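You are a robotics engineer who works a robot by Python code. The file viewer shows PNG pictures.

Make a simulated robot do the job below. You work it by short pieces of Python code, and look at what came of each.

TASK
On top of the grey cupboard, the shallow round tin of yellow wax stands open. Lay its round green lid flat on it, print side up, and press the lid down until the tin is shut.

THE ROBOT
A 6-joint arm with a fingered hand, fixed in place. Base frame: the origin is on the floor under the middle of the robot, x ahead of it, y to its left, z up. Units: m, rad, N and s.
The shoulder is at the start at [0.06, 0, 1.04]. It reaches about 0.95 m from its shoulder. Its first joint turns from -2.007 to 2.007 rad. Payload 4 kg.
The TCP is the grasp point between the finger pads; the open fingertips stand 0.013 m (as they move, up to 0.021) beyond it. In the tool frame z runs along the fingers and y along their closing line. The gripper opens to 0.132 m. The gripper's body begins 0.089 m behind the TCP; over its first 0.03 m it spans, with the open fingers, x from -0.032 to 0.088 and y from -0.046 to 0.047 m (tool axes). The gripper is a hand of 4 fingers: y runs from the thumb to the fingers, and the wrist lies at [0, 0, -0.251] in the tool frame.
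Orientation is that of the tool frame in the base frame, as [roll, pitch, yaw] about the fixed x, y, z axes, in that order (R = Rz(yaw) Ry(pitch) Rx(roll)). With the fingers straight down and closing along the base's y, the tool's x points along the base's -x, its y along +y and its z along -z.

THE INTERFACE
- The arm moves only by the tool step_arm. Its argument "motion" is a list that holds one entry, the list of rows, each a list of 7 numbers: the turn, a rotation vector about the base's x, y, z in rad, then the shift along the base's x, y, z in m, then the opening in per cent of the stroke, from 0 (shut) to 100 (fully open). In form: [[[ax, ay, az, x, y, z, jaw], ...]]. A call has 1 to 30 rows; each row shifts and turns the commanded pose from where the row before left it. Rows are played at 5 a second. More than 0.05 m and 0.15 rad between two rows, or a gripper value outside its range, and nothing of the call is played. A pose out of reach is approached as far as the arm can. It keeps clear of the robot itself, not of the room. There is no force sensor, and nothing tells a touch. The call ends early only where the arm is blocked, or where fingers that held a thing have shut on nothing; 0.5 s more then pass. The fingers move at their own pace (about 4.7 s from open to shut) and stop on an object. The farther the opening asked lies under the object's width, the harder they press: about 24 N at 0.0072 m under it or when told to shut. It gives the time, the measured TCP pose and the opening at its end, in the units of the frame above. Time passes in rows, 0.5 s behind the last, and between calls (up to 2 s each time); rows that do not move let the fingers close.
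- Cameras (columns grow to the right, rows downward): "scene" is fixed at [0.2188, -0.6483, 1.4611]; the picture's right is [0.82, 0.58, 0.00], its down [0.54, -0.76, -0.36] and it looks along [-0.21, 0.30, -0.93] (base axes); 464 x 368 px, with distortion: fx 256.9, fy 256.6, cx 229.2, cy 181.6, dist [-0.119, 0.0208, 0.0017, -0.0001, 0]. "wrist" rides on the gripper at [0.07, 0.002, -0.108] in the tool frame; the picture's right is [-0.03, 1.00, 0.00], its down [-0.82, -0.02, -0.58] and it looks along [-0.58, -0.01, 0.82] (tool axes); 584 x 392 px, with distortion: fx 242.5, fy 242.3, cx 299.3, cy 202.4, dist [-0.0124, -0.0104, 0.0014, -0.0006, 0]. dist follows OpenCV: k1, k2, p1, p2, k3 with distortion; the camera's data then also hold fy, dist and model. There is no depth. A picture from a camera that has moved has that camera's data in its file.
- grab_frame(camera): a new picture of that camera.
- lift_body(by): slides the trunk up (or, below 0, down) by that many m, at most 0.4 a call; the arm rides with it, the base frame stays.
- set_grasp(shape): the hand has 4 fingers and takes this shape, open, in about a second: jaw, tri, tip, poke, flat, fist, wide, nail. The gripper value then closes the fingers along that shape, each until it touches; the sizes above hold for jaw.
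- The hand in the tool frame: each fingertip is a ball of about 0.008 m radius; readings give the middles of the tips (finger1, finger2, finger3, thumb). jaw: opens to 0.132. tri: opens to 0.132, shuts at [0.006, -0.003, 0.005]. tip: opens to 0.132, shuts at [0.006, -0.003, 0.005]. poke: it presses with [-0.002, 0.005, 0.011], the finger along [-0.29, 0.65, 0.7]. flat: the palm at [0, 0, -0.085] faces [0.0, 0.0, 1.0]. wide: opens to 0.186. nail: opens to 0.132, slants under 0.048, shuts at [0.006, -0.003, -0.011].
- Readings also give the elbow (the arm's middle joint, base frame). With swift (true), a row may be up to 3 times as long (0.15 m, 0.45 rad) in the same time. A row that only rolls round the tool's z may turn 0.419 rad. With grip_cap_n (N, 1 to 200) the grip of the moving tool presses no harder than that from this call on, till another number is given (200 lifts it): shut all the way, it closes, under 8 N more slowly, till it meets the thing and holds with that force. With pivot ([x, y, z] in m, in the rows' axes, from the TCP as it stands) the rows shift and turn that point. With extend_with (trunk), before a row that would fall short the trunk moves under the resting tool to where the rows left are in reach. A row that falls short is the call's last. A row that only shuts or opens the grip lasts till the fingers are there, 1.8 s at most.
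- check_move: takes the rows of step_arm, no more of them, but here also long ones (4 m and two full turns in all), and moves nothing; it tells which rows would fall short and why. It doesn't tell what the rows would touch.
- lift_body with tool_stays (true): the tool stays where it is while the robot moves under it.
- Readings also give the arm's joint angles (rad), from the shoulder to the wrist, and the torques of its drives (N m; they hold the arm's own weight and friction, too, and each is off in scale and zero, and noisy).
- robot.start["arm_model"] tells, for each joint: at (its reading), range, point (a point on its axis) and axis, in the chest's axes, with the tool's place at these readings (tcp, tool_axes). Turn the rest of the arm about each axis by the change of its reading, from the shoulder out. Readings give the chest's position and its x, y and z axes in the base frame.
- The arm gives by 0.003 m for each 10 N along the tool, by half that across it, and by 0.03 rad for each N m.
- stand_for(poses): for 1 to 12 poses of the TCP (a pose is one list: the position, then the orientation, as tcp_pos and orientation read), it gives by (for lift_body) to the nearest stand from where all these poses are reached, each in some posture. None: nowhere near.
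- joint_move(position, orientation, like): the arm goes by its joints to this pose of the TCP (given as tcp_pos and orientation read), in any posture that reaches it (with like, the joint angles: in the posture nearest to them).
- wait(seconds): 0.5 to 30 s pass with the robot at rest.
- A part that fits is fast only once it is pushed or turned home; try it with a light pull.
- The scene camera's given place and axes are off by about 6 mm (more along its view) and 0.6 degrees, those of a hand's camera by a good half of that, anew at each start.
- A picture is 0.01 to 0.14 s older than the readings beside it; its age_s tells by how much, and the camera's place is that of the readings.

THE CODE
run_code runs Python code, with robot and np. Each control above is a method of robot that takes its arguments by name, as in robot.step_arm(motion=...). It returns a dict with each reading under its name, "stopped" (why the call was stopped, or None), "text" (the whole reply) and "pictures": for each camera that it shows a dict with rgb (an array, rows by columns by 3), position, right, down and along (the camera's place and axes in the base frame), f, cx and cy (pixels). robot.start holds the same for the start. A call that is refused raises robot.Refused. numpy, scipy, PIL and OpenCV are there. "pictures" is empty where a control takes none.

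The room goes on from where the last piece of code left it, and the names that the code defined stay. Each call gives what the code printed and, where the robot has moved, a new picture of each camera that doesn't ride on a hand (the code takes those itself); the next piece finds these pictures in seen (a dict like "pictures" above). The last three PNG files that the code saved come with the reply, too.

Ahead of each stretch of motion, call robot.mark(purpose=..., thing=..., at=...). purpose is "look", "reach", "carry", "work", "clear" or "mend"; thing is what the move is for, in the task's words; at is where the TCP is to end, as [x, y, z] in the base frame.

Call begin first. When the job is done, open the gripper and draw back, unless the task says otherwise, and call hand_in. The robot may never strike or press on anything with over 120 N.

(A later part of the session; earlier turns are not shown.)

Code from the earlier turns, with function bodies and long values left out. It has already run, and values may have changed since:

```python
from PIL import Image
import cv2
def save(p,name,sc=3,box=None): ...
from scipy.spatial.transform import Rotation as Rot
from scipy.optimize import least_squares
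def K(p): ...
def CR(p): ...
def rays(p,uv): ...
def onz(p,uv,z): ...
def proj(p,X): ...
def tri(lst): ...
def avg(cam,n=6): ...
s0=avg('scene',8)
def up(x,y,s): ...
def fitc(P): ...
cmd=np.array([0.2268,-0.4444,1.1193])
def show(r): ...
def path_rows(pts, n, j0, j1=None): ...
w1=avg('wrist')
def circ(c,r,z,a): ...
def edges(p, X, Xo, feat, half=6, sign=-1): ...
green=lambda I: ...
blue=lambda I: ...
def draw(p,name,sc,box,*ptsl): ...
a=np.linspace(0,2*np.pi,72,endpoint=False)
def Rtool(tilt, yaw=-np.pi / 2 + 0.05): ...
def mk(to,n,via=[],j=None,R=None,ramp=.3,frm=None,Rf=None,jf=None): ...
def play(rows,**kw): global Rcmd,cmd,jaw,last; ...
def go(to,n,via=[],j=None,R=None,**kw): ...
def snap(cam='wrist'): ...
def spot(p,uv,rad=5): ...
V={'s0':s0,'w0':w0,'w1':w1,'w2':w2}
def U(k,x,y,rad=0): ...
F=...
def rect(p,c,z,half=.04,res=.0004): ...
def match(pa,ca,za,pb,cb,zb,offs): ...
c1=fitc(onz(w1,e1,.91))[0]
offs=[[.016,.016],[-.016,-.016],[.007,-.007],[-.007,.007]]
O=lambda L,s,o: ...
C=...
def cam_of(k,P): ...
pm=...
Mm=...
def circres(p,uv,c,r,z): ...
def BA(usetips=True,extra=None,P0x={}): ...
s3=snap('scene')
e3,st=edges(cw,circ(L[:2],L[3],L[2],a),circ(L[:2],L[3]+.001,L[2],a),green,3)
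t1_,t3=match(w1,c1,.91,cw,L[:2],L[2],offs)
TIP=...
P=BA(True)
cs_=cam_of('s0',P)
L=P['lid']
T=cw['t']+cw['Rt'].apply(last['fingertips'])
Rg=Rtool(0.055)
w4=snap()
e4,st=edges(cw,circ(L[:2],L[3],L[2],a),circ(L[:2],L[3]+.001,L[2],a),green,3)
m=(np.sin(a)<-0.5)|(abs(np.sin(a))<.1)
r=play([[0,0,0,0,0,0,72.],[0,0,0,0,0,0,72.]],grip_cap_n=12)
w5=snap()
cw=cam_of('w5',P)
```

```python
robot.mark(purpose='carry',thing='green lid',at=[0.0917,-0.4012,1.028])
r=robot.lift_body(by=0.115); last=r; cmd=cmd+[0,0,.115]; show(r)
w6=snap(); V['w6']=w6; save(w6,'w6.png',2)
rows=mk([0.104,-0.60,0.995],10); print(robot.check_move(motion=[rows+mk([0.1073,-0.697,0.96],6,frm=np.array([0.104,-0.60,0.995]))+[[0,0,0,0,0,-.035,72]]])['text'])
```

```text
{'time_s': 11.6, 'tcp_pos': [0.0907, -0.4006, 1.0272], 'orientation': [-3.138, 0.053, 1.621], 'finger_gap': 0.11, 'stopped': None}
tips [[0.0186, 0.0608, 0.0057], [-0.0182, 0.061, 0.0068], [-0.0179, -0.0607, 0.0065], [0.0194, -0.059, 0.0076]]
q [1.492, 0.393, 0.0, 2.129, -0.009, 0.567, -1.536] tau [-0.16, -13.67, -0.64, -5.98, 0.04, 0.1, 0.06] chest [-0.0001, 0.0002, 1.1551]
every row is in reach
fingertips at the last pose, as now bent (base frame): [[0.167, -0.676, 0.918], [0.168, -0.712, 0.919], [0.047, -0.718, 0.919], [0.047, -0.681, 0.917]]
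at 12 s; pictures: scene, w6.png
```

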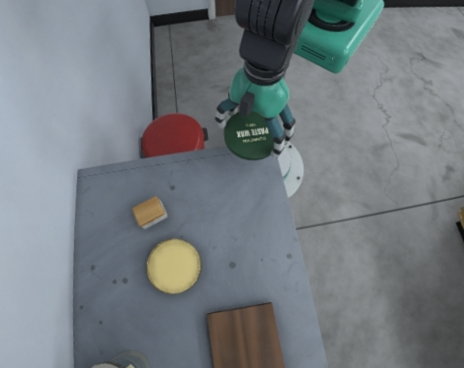

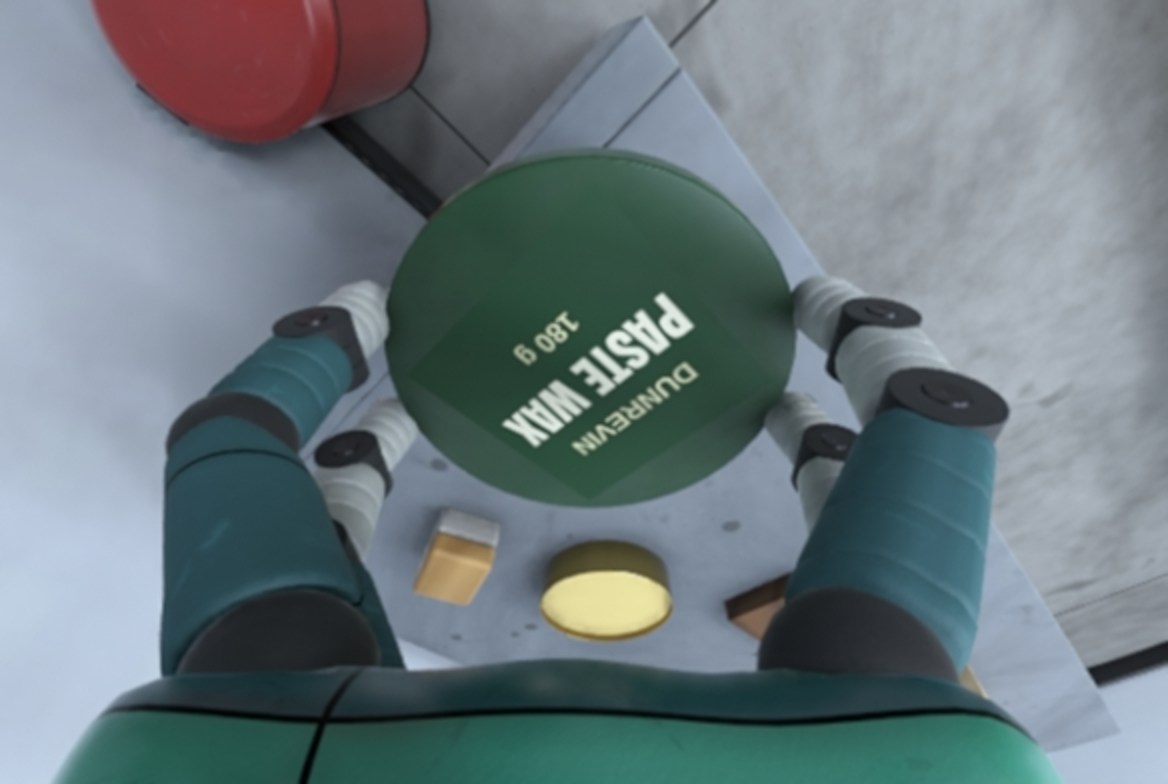

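```python
robot.mark(purpose='carry',thing='green lid',at=[0.1073,-0.697,0.94])
r=go([0.1005,-0.57,0.985],9)
w7=snap(); V['w7']=w7; s7=snap('scene'); save(w7,'w7.png',2)
cw=cam_of('w7',P); Tn=P['tin']
draw(cw,'a.png',6,(215,215,385,330),proj(cw,circ(Tn[:2],Tn[3],Tn[2],a)))
```

```text
cmd [ 0.1005 -0.57    0.985 ] [-3.142  0.055  1.621]
{'time_s': 12.9, 'tcp_pos': [0.0966, -0.5024, 1.0003], 'orientation': [-3.137, 0.047, 1.622], 'finger_gap': 0.0838, 'stopped': 'stopped in row 6: the held thing left the tool; the commanded pose is now the measured one'}
tips [[0.0179, 0.0493, 0.0067], [-0.0181, 0.0489, 0.0063], [-0.0178, -0.0483, 0.0062], [0.0195, -0.0512, 0.0048]]
q [1.497, 0.628, 0.0, 1.768, -0.005, 0.695, -1.545] tau [0.23, -18.5, -0.58, -5.58, 0.04, 0.03, 0.03] chest [0.0009, 0.0, 1.1537]
at 14 s; pictures: scene, w7.png, a.png
```

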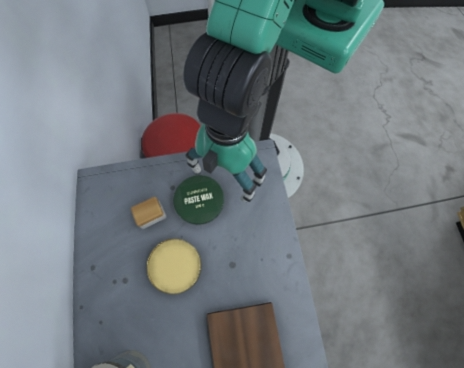

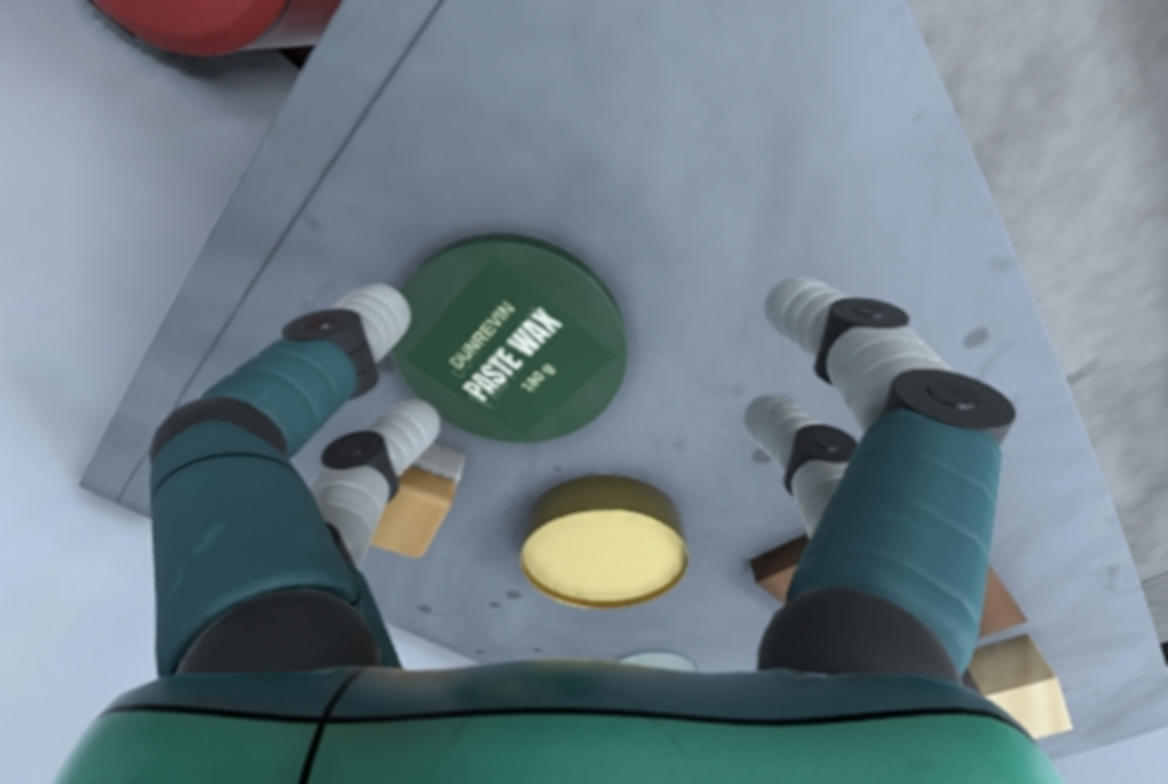

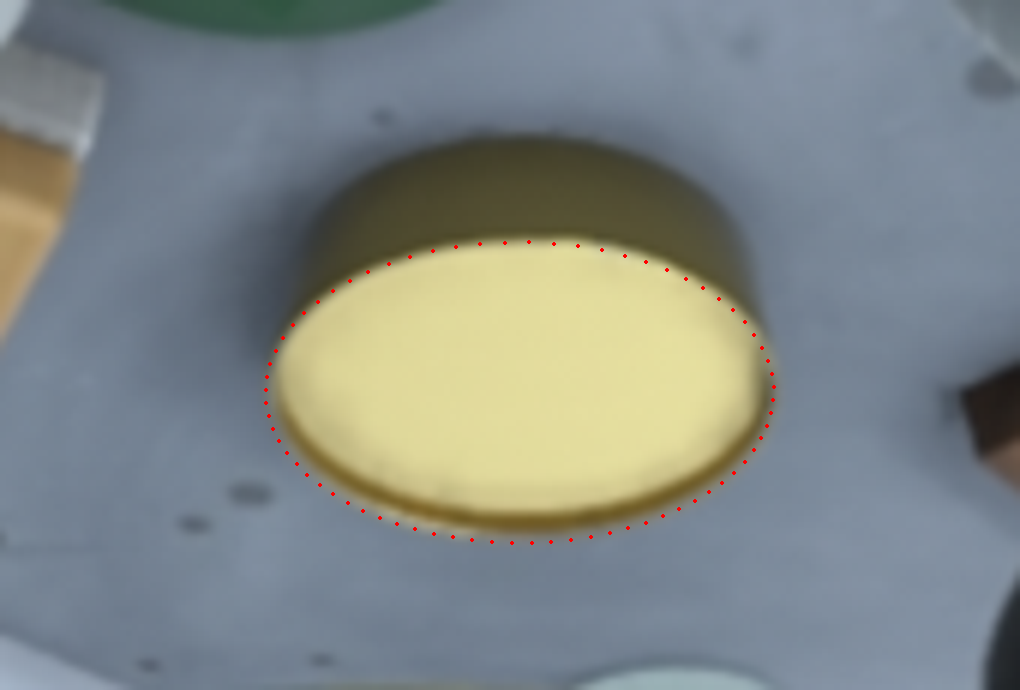

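```python
print(last['text'][:300])
cmd=np.array(last['tcp_pos']); Rcmd=Rot.from_euler('xyz',last['orientation'])
# camera in the tool frame
def toolcam(p):
    q=dict(p); d=P['mount']; M=Rot.from_rotvec(d[3:]).as_matrix()@Mm; q['position']=pm+d[:3]; q['right'],q['down'],q['along']=M.T; return q
def flow(pa,pb,pts,win=21):
    A=cv2.cvtColor(pa['rgb'],cv2.COLOR_RGB2GRAY);B=cv2.cvtColor(pb['rgb'],cv2.COLOR_RGB2GRAY)
    pts=np.array(pts,np.float32); return cv2.calcOpticalFlowPyrLK(A,B,pts,None,winSize=(win,win))[0]-pts
pp=[(335,158),(262,213),(272,170),(340,188),(292,222),(298,186),(152,161),(175,224),(442,157),(415,220)]
print(flow(w4,w5,pp).round(1).tolist()); print(flow(w5,w6,pp).round(1).tolist())
im=np.vstack([p['rgb'][65:270,90:510] for p in (w5,w6)]); save(im,'a.png',3)
save(np.hstack([s0['rgb'][165:305,120:240],s7['rgb'][165:305,120:240]]),'b.png',6)
cw=cam_of('w7',P)
pts=[up(*q,2) for q in [(627,345),(600,410),(520,442),(450,424),(400,372),(612,295)]]
c7,r7,_=fitc(onz(cw,pts,.911)); print(c7,r7)
e7,st=edges(cw,circ(c7,r7,.911,a),circ(c7,r7+.001,.911,a),green,3)
draw(cw,'c.png',7,(185,105,325,230),e7)
```

```text
time_s: 12.9
tcp_pos: [0.0966, -0.5024, 1.0003]
orientation: [-3.137, 0.047, 1.622]
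finger_gap: 0.0838
shape: jaw
fingertips: [[0.0179, 0.0493, 0.0067], [-0.0181, 0.0489, 0.0063], [-0.0178, -0.0483, 0.0062], [0.0195, -0.0512, 0.0048]]
joint angles: [1.497, 0.628, 0.0, 1.768, -0.005, 0.695, -1.545]
j
[[0.6000000238418579, -1.0], [1.100000023841858, -0.6000000238418579], [1.100000023841858, -0.699999988079071], [0.6000000238418579, -1.0], [0.8999999761581421, -0.699999988079071], [0.8999999761581421, -0.800000011920929], [16.0, -2.0], [7.599999904632568, -1.7999999523162842], [-6.699999809265137, -0.6000000238418579], [-7.300000190734863, -1.399999976158142]]
[[-0.6000000238418579, 0.30000001192092896], [-0.30000001192092896, 0.30000001192092896], [-0.5, 0.4000000059604645], [-0.4000000059604645, 0.20000000298023224], [-0.20000000298023224, 0.30000001192092896], [-0.4000000059604645, 0.30000001192092896], [0.4000000059604645, 0.10000000149011612], [0.10000000149011612, 0.20000000298023224], [-0.6000000238418579, 0.0], [-0.699999988079071, 0.0]]
[ 0.05691183 -0.54955849] 0.05705211339634585
at 14 s; pictures: a.png, b.png, c.png
```

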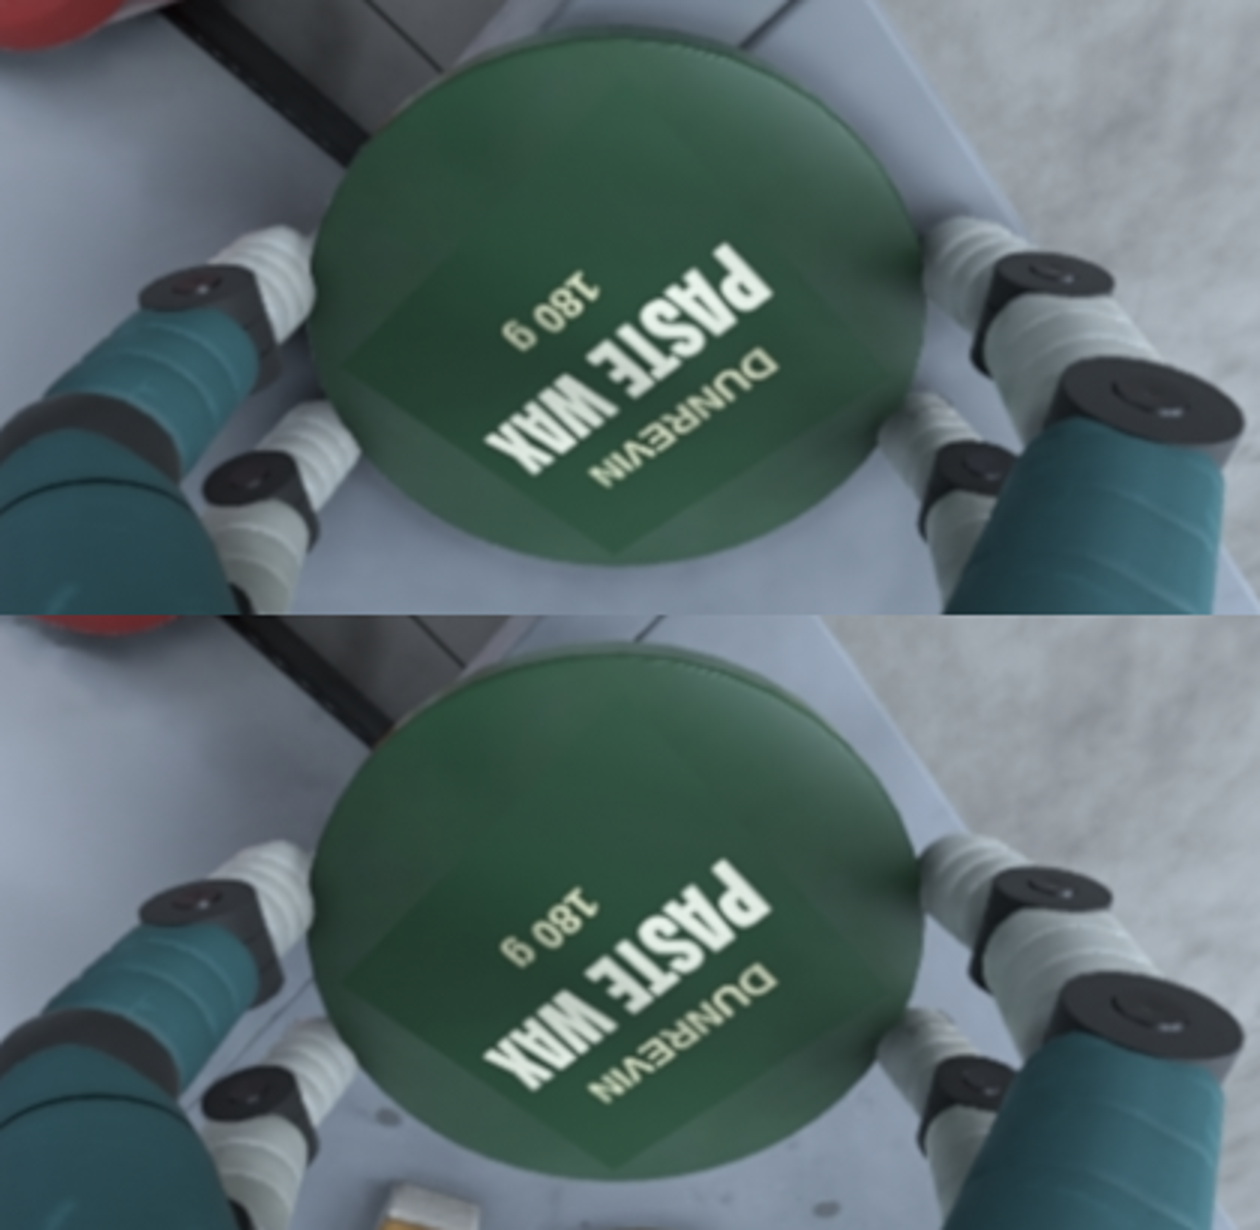

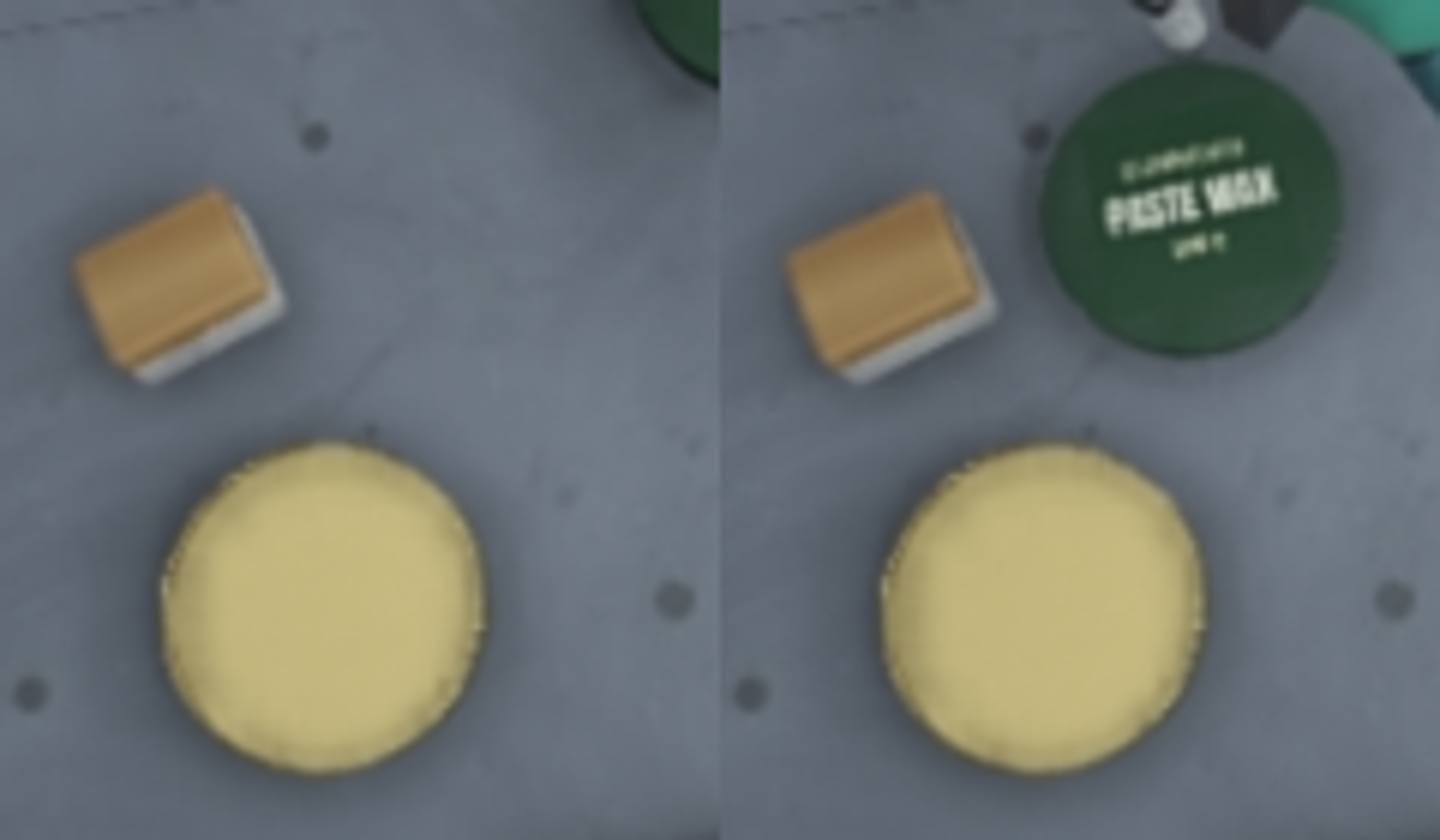

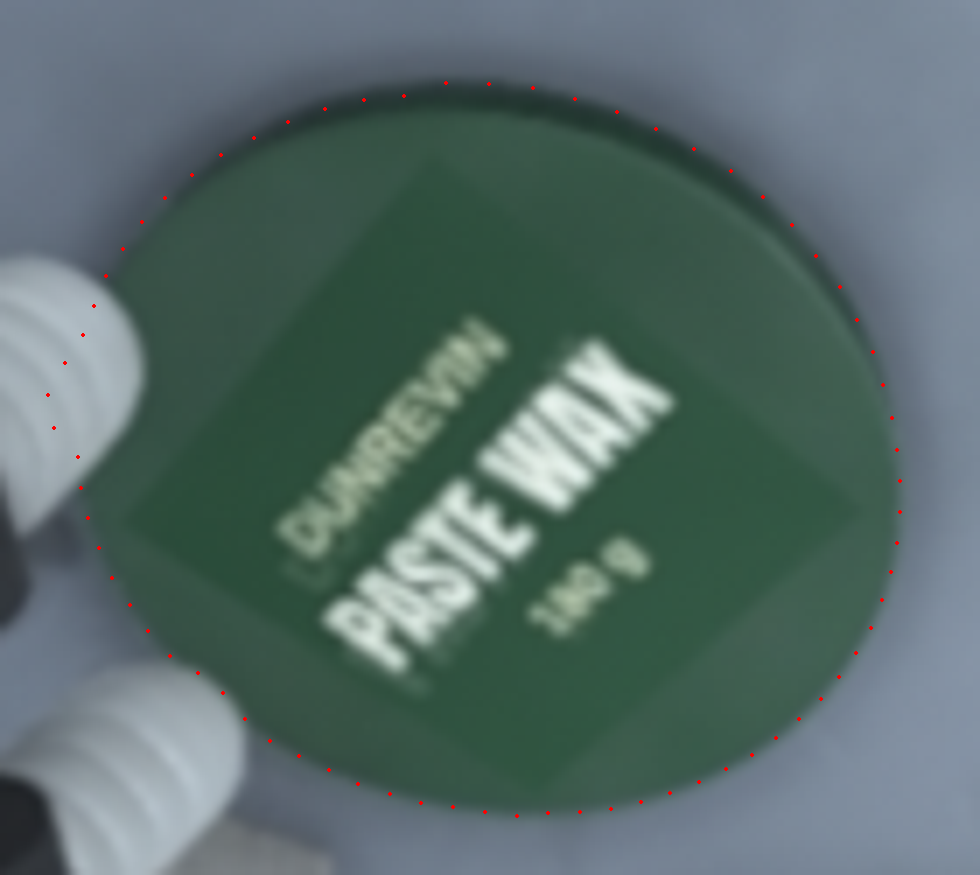

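```python
w7=snap(); V['w7']=w7; s7=snap('scene')
tc=toolcam(w6)
# lid circle in the tool frame, lean 0.055
def lidtool(q,a,r=0.0568,dz=0):
    Rr=Rot.from_rotvec([q[3],q[4],0]); return Rr.apply(np.c_[r*np.cos(a),r*np.sin(a),np.full(len(a),dz)])+q[:3]
a2=np.linspace(0,2*np.pi,360,endpoint=False)
q=np.array([0,0,.003,0,.055])
e,st=edges(tc,lidtool(q,a2),lidtool(q,a2,.058),green,4)
deg=np.degrees(a2); m=((deg>125)&(deg<235))|((deg>87)&(deg<95))|((deg>265)&(deg<273))
def ptres(c,Xs,uv):
    U_=proj(c,Xs); i=np.linalg.norm(uv[:,None]-U_[None],axis=2).argmin(1); t=np.roll(U_,-1,0)-np.roll(U_,1,0); t/=np.linalg.norm(t,axis=1)[:,None]
    d=uv-U_[i]; return d[:,0]*t[i,1]-d[:,1]*t[i,0]
sol=least_squares(lambda x:ptres(tc,lidtool(np.r_[x,0,.055],a2),e[m]),q[:3],x_scale=.001); print(sol.x,np.std(sol.fun)); q=np.r_[sol.x,0,.055]
def ball(c,X,r=.008):
    d=np.array(X)-c['position']; d/=np.linalg.norm(d); u=np.cross(d,[1,0,0]);u/=np.linalg.norm(u);v=np.cross(d,u)
    return proj(c,X+r*(np.outer(np.cos(a[::2]),u)+np.outer(np.sin(a[::2]),v)))
B=np.vstack([ball(tc,X) for X in w6['r']['fingertips']])
draw(tc,'l.png',9,(150,125,230,235),proj(tc,lidtool(q,a)),B); draw(tc,'r.png',9,(365,125,445,235),proj(tc,lidtool(q,a)),B)
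Image.fromarray(np.hstack([np.array(Image.open(n)) for n in('l.png','r.png')])).save('a.png')
import os; os.remove('l.png'); os.remove('r.png')
cw=cam_of('w7',P)
e7,st=edges(cw,circ(c7,r7,.911,a),circ(c7,r7+.001,.911,a),green,3)
d_=np.degrees(a); m7=(d_>245)|(d_<15)|((d_>195)&(d_<212))
for z in(.907,.909,.911,.913): print(z,fitc(onz(cw,e7[m7],z)))
cs_=cam_of('s0',P); cs_['rgbf']=s7['rgbf']; cs_['rgb']=s7['rgb']
es,st=edges(cs_,circ(c7,r7,.911,a),circ(c7,r7+.001,.911,a),green,3); print(fitc(onz(cs_,es,.909)))
print('block',onz(cs_,O([(935,190),(980,292),(838,368),(786,262)],6,[0,165]),.93).round(3),onz(cs_,O([(955,208),(1000,310)],6,[0,165]),.90).round(3))
```

```text
[-0.00090527  0.00002212  0.0037714 ] 0.1496791841606138
0.907 (array([ 0.0566924 , -0.55322811]), np.float64(0.05744112380565957), np.float64(6.704775969914418e-05))
0.909 (array([ 0.05709171, -0.55197854]), np.float64(0.05687744445898276), np.float64(6.638980882910802e-05))
0.911 (array([ 0.05749102, -0.55072898]), np.float64(0.056313765112307415), np.float64(6.573185795908301e-05))
0.913 (array([ 0.05789033, -0.54947941]), np.float64(0.055750085765623125), np.float64(6.507390708904994e-05))
(array([ 0.05619631, -0.5521497 ]), np.float64(0.05723195412169547), np.float64(0.00039924331141833694))
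block [[-0.017 -0.607  0.93 ]
 [ 0.021 -0.626  0.93 ]
 [-0.002 -0.677  0.93 ]
 [-0.044 -0.66   0.93 ]] [[-0.02  -0.605  0.9  ]
 [ 0.021 -0.626  0.9  ]]
at 14 s; pictures: a.png
```

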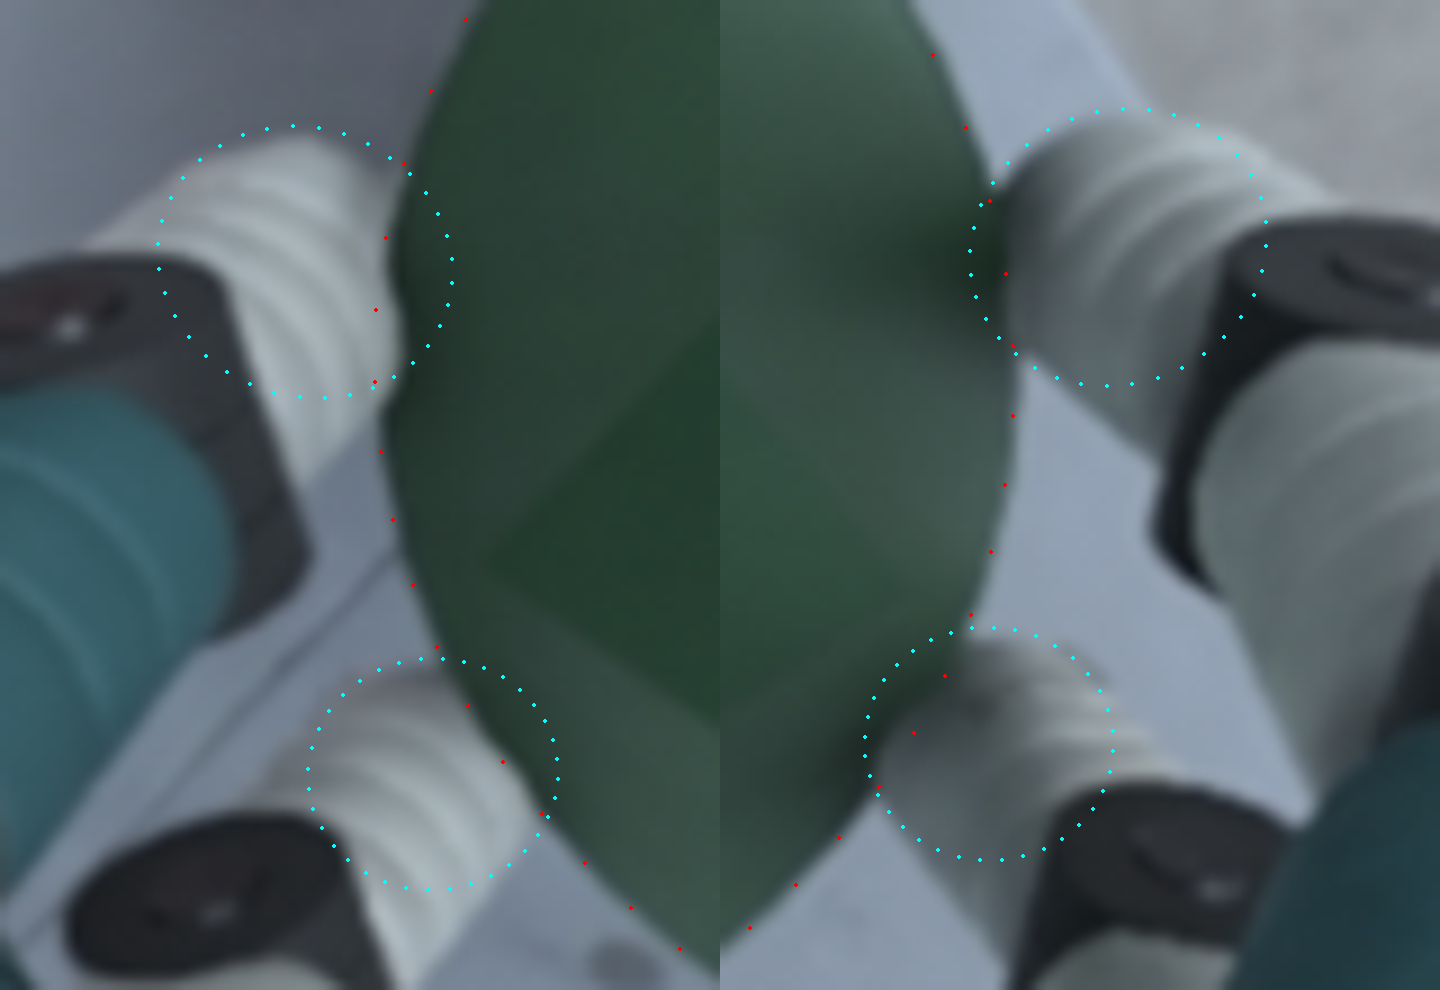

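```python
print('block top',tri([(cs_,O([(980,292)],6,[0,165])[0]),(cw,up(455,484,2))]),tri([(cs_,O([(838,368)],6,[0,165])[0]),(cw,up(421,558,2))]))
Rg=Rtool(0.03)
robot.mark(purpose='mend',thing='green lid',at=[0.0567,-0.5517,0.911])
r=go([0.0567,-0.5517,0.932],9,via=[[0.06,-0.548,0.985]],R=Rg,j=92)
w8=snap(); V['w8']=w8; cw=cam_of('w8',P)
c8=np.array([0.0567,-0.552])
e8,st=edges(cw,circ(c8,.0568,.91,a),circ(c8,.058,.91,a),green,6)
m8=np.sin(a)<0.3
for z in(.908,.909,.910,.911,.912): print(z,fitc(onz(cw,e8[m8],z)))
draw(cw,'a.png',2,(0,0,584,392),e8[m8],proj(cw,circ(Tn[:2],Tn[3],Tn[2],a)))
```

```text
block top (array([ 0.02151267, -0.62627742,  0.92608748]), [array([0.59, 0.5 ]), array([-1.54,  0.33])]) (array([-0.00027672, -0.67687453,  0.93813984]), [array([-0.52, -0.51]), array([ 1.33, -0.3 ])])
cmd [ 0.0567 -0.5517  0.932 ] [-3.142  0.03   1.621]
{'time_s': 15.6, 'tcp_pos': [0.0555, -0.5499, 0.9331], 'orientation': [3.14, 0.038, 1.622], 'finger_gap': 0.1199, 'stopped': None}
tips [[0.0175, 0.0696, 0.0047], [-0.018, 0.0692, 0.0051], [-0.0183, -0.0693, 0.0055], [0.0189, -0.0691, 0.0052]]
q [1.581, 0.845, 0.0, 1.578, 0.007, 0.682, -1.637] tau [-0.69, -20.26, -0.66, -5.99, -0.01, 0.02, 0.1] chest [0.0002, -0.0006, 1.1547]
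0.908 (array([ 0.05650852, -0.55292881]), np.float64(0.05790959637131627), np.float64(8.717932933912796e-05))
0.909 (array([ 0.05650208, -0.55235291]), np.float64(0.05748478221081654), np.float64(8.65397977946832e-05))
0.91 (array([ 0.05649564, -0.55177701]), np.float64(0.057059968050319605), np.float64(8.59002662502295e-05))
0.911 (array([ 0.0564892 , -0.55120111]), np.float64(0.056635153889825526), np.float64(8.526073470578111e-05))
0.912 (array([ 0.05648276, -0.55062521]), np.float64(0.0562103397293314), np.float64(8.462120316132389e-05))
at 16 s; pictures: scene, a.png
```

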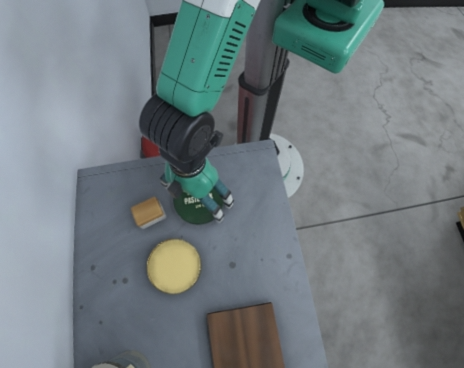

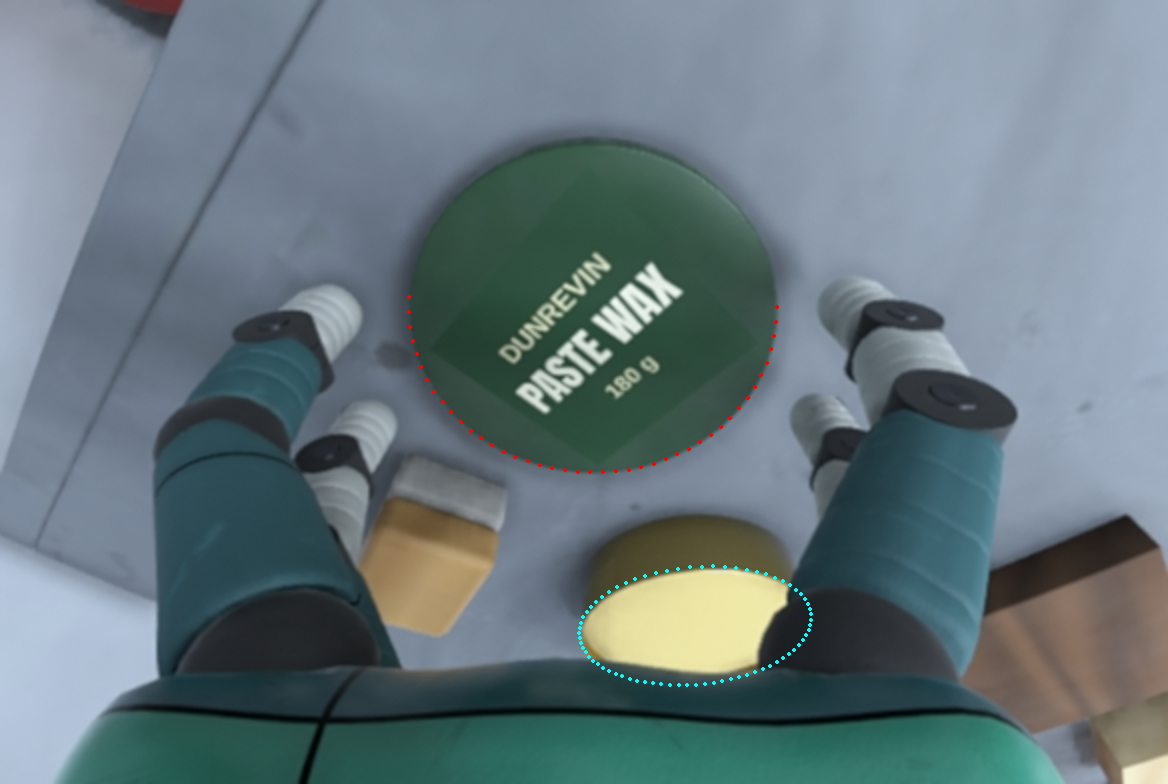

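```python
cmd=np.array([0.0558,-0.5503,0.9329]); Rcmd=Rtool(0.037)
robot.mark(purpose='mend',thing='green lid',at=[0.0566,-0.5515,0.911])
r=go([0.0566,-0.5515,0.911],6,R=Rtool(0.028))
w9=snap(); V['w9']=w9
def lidfit(p,lean,q0=(0,0,.002),name=None):
    tc=toolcam(p); q=np.r_[q0,0,lean]
    for h in (8,3):
        e,st=edges(tc,lidtool(q,a2),lidtool(q,a2,.058),green,h)
        sol=least_squares(lambda x:ptres(tc,lidtool(np.r_[x,0,lean],a2),e[m]),q[:3],x_scale=.001,loss='soft_l1',f_scale=.3); q=np.r_[sol.x,0,lean]
    print('lid in tool',sol.x.round(4),np.std(sol.fun).round(2))
    if name: draw(tc,name,3,(80,50,520,320),proj(tc,lidtool(q,a)))
    return q
m=((deg>125)&(deg<235))|((deg>87)&(deg<95))|((deg>265)&(deg<273))
q9=lidfit(w9,.028,name='a.png')
```

```text
cmd [ 0.0566 -0.5515  0.911 ] [3.142 0.028 1.621]
{'time_s': 17.1, 'tcp_pos': [0.057, -0.5513, 0.9131], 'orientation': [3.138, 0.025, 1.621], 'finger_gap': 0.1203, 'stopped': None}
tips [[0.0175, 0.0696, 0.0047], [-0.018, 0.0692, 0.0051], [-0.0183, -0.0693, 0.0055], [0.0189, -0.0691, 0.0052]]
q [1.58, 0.888, 0.0, 1.564, 0.009, 0.665, -1.635] tau [-0.35, -19.16, -0.8, -5.82, -0.04, 0.11, 0.1] chest [0.0002, -0.0003, 1.1547]
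lid in tool [-0.0011 -0.0009  0.0019] 0.11
at 17 s; pictures: scene, a.png
```

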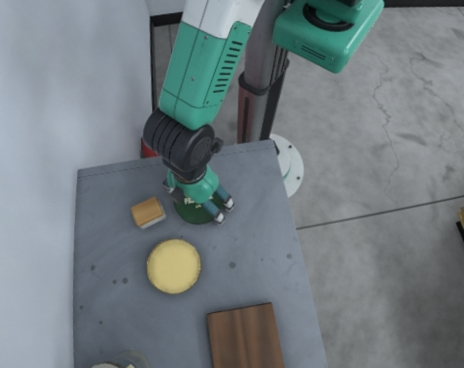

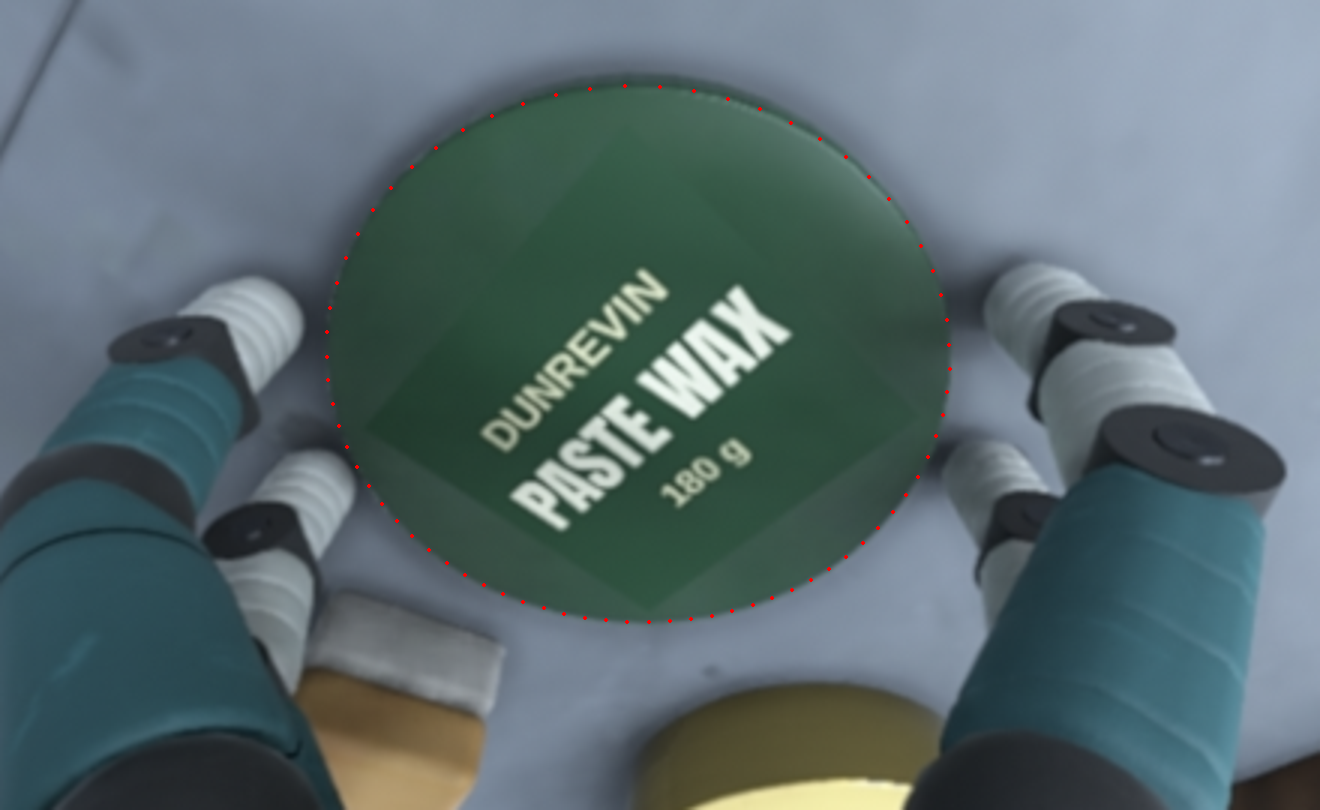

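```python
robot.mark(purpose='mend',thing='green lid',at=[0.0566,-0.5515,0.911])
r=play([[0,0,0,0,0,0,72.]]*3,grip_cap_n=7)
w10=snap(); V_=w10
q10=lidfit(w10,.026)
def closeup(p,q,name):
    tc=toolcam(p); B=np.vstack([ball(tc,X) for X in p['r']['fingertips']])
    draw(tc,'l.png',9,(150,125,230,235),proj(tc,lidtool(q,a)),B); draw(tc,'r.png',9,(365,125,445,235),proj(tc,lidtool(q,a)),B)
    Image.fromarray(np.hstack([np.array(Image.open(n)) for n in('l.png','r.png')])).save(name); os.remove('l.png'); os.remove('r.png')
    T=Rot.from_rotvec([q[3],q[4],0]).inv().apply(np.array(p['r']['fingertips'])-q[:3]); print('tip radial gap',(np.linalg.norm(T[:,:2],axis=1)-.0648).round(4),'below top',T[:,2].round(4))
closeup(w10,q10,'a.png')
```

```text
cmd [ 0.0566 -0.5515  0.911 ] [3.142 0.028 1.621]
{'time_s': 18.3, 'tcp_pos': [0.0569, -0.5522, 0.9132], 'orientation': [3.135, 0.021, 1.622], 'finger_gap': 0.1088, 'stopped': None}
tips [[0.0179, 0.0616, 0.0054], [-0.0175, 0.0598, 0.0066], [-0.0181, -0.062, 0.0066], [0.0185, -0.0611, 0.0062]]
q [1.58, 0.888, 0.0, 1.559, 0.009, 0.672, -1.637] tau [-0.1, -18.28, -0.6, -4.53, -0.13, -0.02, 0.1] chest [0.0002, -0.0002, 1.1547]
lid in tool [-0.0004 -0.0007  0.0029] 0.1
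tip radial gap [ 0.0001 -0.0019 -0.001  -0.0016] below top [0.003  0.0033 0.0033 0.0038]
at 18 s; pictures: scene, a.png
```

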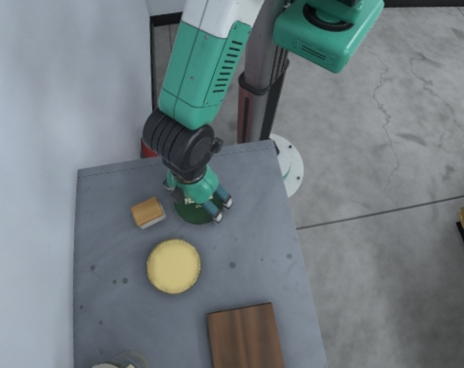

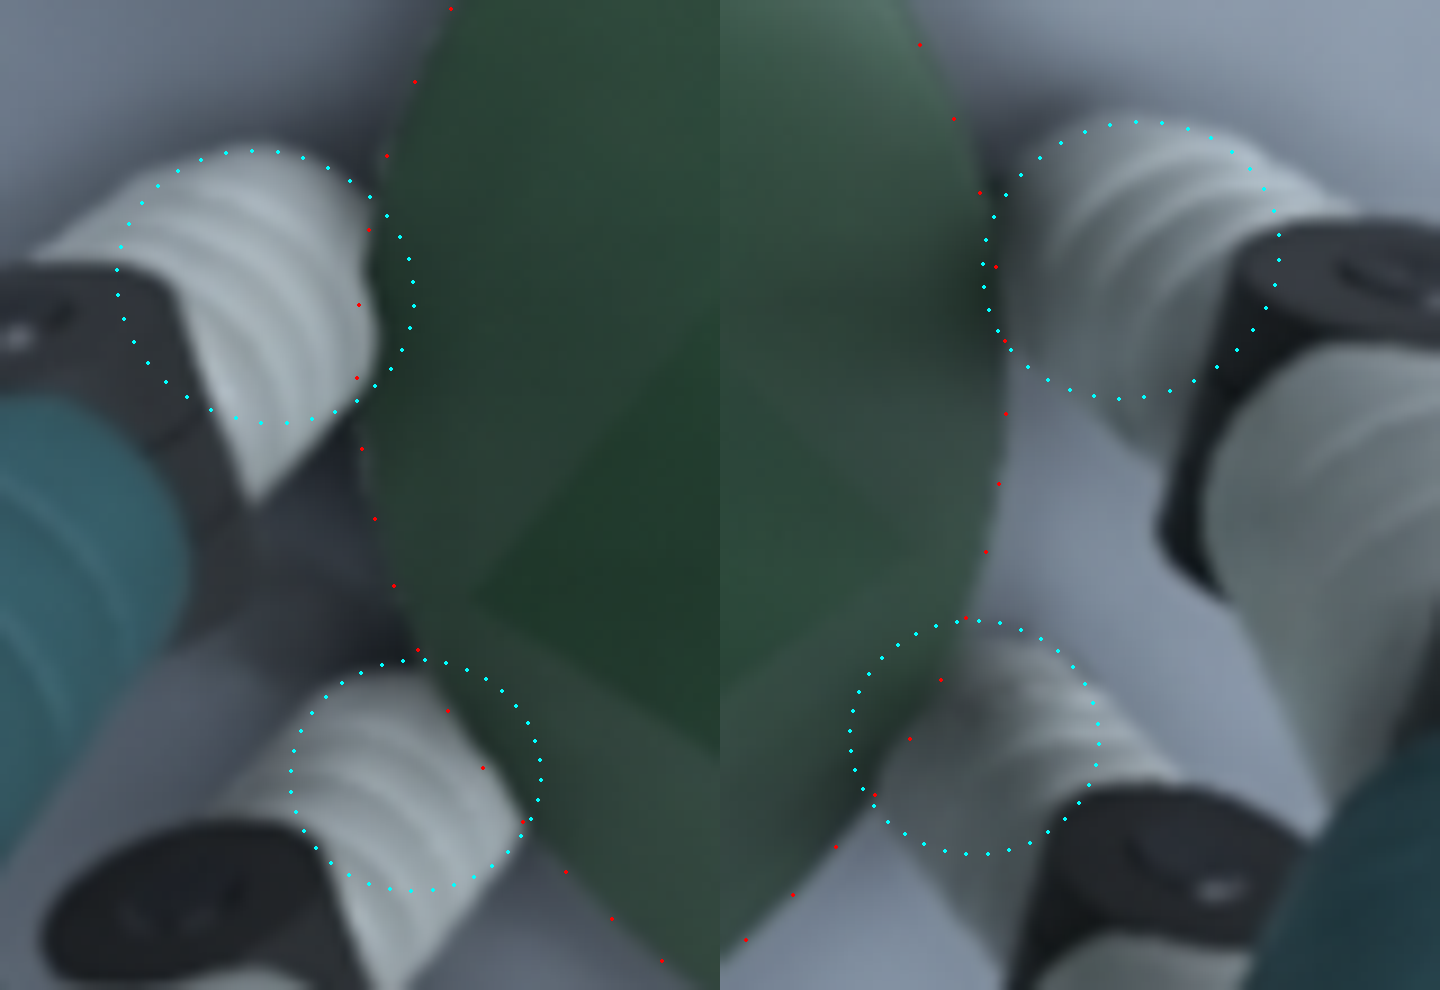

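```python
for k in ('w4','w5','w9'): V.pop(k,None)
yellow=lambda I:(I[...,0]+I[...,1])/2-I[...,2]
def autospot(k,name,rad):
    c=cam_of(k,P); u=proj(c,np.r_[P['p'+name],P['zt']])[0]; s=spot(V[k],u,rad); print(k,name,(s-u).round(1)); F[name].append((k,s))
for k,n_,rad in [('w6','A',7),('w6','E',7),('w7','B',9),('w7','F',3),('w8','F',4),('w8','A',7)]:
    if (k,n_)!=('w8','A'): autospot(k,n_,rad)
F['G']=[U('s0',375,841,5),U('w7',513,595,6),U('w6',530,627,5)]
F['H']=[U('s0',278,802,5),U('w7',424,609,6),U('w6',457,637,5)]
F['F']=[f for f in F['F'] if f[0]!='s0']
F['bt'].append(U('w7',753,579)); F['bb'].append(U('w7',750,561))
Tn=P['tin']; C['tin']=[]
ims=[]
for k in ('s0','w0','w1','w2','w6','w7','w8'):
    c=cam_of(k,P); e,st=edges(c,circ(Tn[:2],Tn[3],Tn[2],a),circ(Tn[:2],Tn[3]+.001,Tn[2],a),yellow,3)
    ok=st>6
    if k=='w8': ok&=(e[:,0]<388)&(e[:,1]<326)
    C['tin'].append((k,e[ok])); print(k,ok.sum(),fitc(onz(c,e[ok],Tn[2])))
    if k=='w7': draw(c,'a.png',8,(245,230,360,315),e[ok])
P=BA(True)
```

```text
w6 A [ 0.3 -0. ]
w6 E [-1.2  0.4]
w7 B [0.1 0.2]
w7 F [0.6 0.2]
w8 F [0.2 1.8]
s0 72 (array([ 0.10699441, -0.69607839]), np.float64(0.05415935942226975), np.float64(0.00045030112428844267))
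w0 33 (array([ 0.10708818, -0.69662351]), np.float64(0.05400600611193613), np.float64(0.00017135027581500204))
w1 43 (array([ 0.10748616, -0.69560633]), np.float64(0.05338675969174982), np.float64(0.00041424582269758946))
w2 72 (array([ 0.10697413, -0.69759821]), np.float64(0.053712708956746916), np.float64(0.0005824730700676652))
w6 72 (array([ 0.10728618, -0.69779032]), np.float64(0.05389448609209359), np.float64(0.0006114485148952739))
w7 72 (array([ 0.10787778, -0.69491915]), np.float64(0.05312349318174136), np.float64(0.0005119751472932934))
w8 28 (array([ 0.10809382, -0.6994254 ]), np.float64(0.054378972006224796), np.float64(0.0005008564547777964))
{'scene': 0.8, 'mount': 1.0, 'tr': 0.2, 'vw0': 0.7, 'vw1': 0.4, 'vw2': 0.8, 'vw3': 0.3, 'vw6': 0.8, 'vw7': 0.8, 'vw8': 0.7, 'A': 0.6, 'B': 0.4, 'C': 0.4, 'D': 1.3, 'E': 1.1, 'F': 2.0, 'bt': 0.8, 'bb': 0.3, 'seam': 0.3, 'bolt1': 0.1, 'bolt2': 0.0, 't0': 0.4, 't1': 0.3, 't2': 0.3, 't3': 0.4, 'G': 0.3, 'H': 0.2, 'lidw0': 0.3, 'lidw1': 0.3, 'lidw2': 0.2, 'lids0': 0.6, 'lidw3': 0.2, 'tins0': 0.3, 'tinw0': 0.3, 'tinw1': 0.4, 'tinw2': 0.3, 'tinw6': 0.2, 'tinw7': 0.2, 'tinw8': 0.5, 'tinbw2': 1.0, 'tinbw1': 1.2, 'tinbw0': 1.3, 'lidbw3': 0.9, 'tipw23': 0.3, 'tipw22': 0.7, 'tipw20': 0.5, 'tipw21': 0.4, 'tipw33': 0.3, 'tipw32': 0.2, 'tipw30': 0.8, 'tipw31': 0.3}
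scene [-0.0012 -0.0071 -0.0011  0.0015  0.0036  0.0104] +- [0.0027 0.0025 0.002  0.004  0.0047 0.0025]
mount [ 0.0017  0.0019 -0.0055 -0.0021  0.0057 -0.0043] +- [0.0003 0.0004 0.0006 0.0015 0.0015 0.0022]
zt [0.8995] +- [0.0011]
lid [ 0.0911 -0.4013  0.9106  0.057 ] +- [0.0003 0.0004 0.001  0.0002]
tin [ 0.1077 -0.6975  0.9273  0.0538] +- [0.0006 0.0013 0.001  0.0002]
tr [0.0081] +- [0.0003]
vw0 [-0.0004  0.0002  0.001  -0.0003  0.0003 -0.    ] +- [0.0005 0.0004 0.0006 0.0011 0.0014 0.001 ]
vw1 [-0.0001 -0.0001 -0.0004  0.0007 -0.0007 -0.    ] +- [0.0004 0.0004 0.0004 0.0011 0.0014 0.001 ]
vw2 [ 0.     -0.0001  0.0004  0.0022  0.0009  0.0013] +- [0.0003 0.0004 0.0004 0.0014 0.0014 0.001 ]
vw3 [ 0.0004 -0.     -0.0001 -0.0003 -0.0002 -0.0007] +- [0.0003 0.0004 0.0004 0.0014 0.0014 0.0013]
vw6 [ 0.0004 -0.0005 -0.0008  0.0006 -0.0011 -0.0004] +- [0.0005 0.0005 0.0006 0.0013 0.0014 0.0012]
vw7 [-0.0004  0.0002  0.0009 -0.0018  0.0002 -0.0001] +- [0.0004 0.0004 0.0005 0.0016 0.0013 0.0012]
vw8 [-0.      0.0004 -0.0009  0.0003  0.0001  0.0001] +- [0.0004 0.0006 0.0005 0.0015 0.0015 0.0014]
at 18 s; pictures: a.png
```

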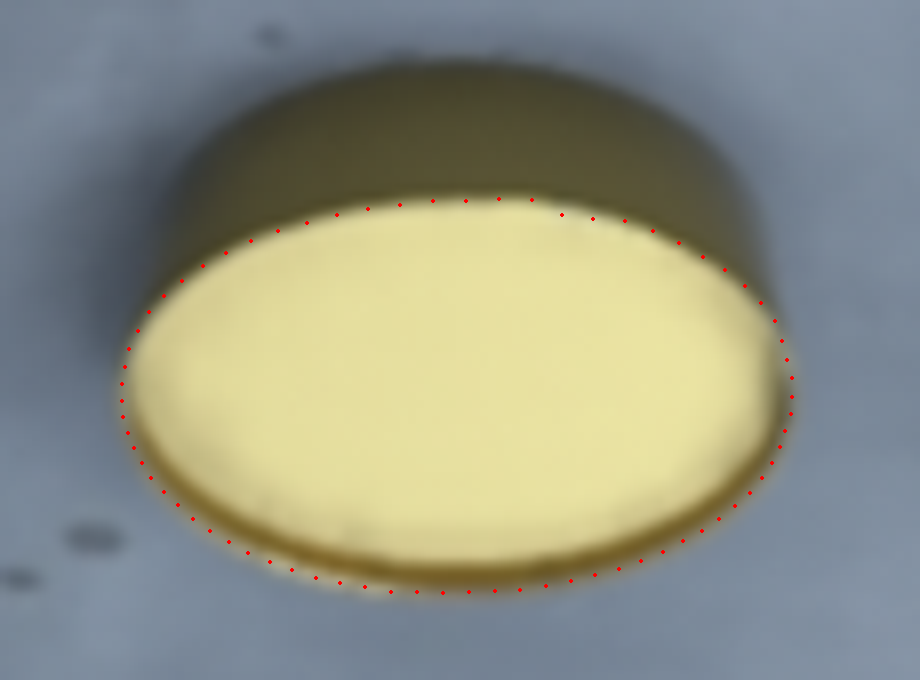

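```python
robot.mark(purpose='carry',thing='green lid',at=[0.1083,-0.697,0.937])
r=go([0.095,-0.60,0.957],14,via=[[0.0566,-0.5515,0.95],[0.07,-0.556,0.959]],R=Rtool(0.035),grip_cap_n=7)
w11=snap(); V['w11']=w11; s11=snap('scene')
if not r['stopped']:
    q11=lidfit(w11,.024); closeup(w11,q11,'b.png')
    pp=[(335,158),(262,213),(290,160),(250,190),(320,205),(298,186)]
    print(flow(w10,w11,pp).round(1).tolist())
Tn=P['tin']; cw=cam_of('w11',P)
draw(cw,'a.png',3,(80,50,520,340),proj(cw,circ(Tn[:2],Tn[3],Tn[2],a)))
```

```text
cmd [ 0.095 -0.6    0.957] [3.142 0.035 1.621]
{'time_s': 21.5, 'tcp_pos': [0.095, -0.6002, 0.9578], 'orientation': [-3.141, 0.033, 1.622], 'finger_gap': 0.1088, 'stopped': None}
tips [[0.0179, 0.0616, 0.0054], [-0.0175, 0.0598, 0.0066], [-0.0181, -0.062, 0.0066], [0.0185, -0.0611, 0.0062]]
q [1.511, 0.92, 0.0, 1.307, 0.0, 0.881, -1.564] tau [-0.33, -21.66, -0.69, -6.84, 0.03, 0.0, 0.08] chest [0.0003, -0.0006, 1.1547]
lid in tool [ 0.0066 -0.0015  0.002 ] 1.87
tip radial gap [-0.0007  0.0011  0.0006 -0.0041] below top [0.0037 0.0041 0.004  0.0045]
[[-0.20000000298023224, -0.20000000298023224], [-0.20000000298023224, 0.10000000149011612], [-0.20000000298023224, -0.20000000298023224], [-0.10000000149011612, -0.0], [-0.10000000149011612, -0.0], [-0.10000000149011612, -0.10000000149011612]]
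at 21 s; pictures: scene, b.png, a.png
```

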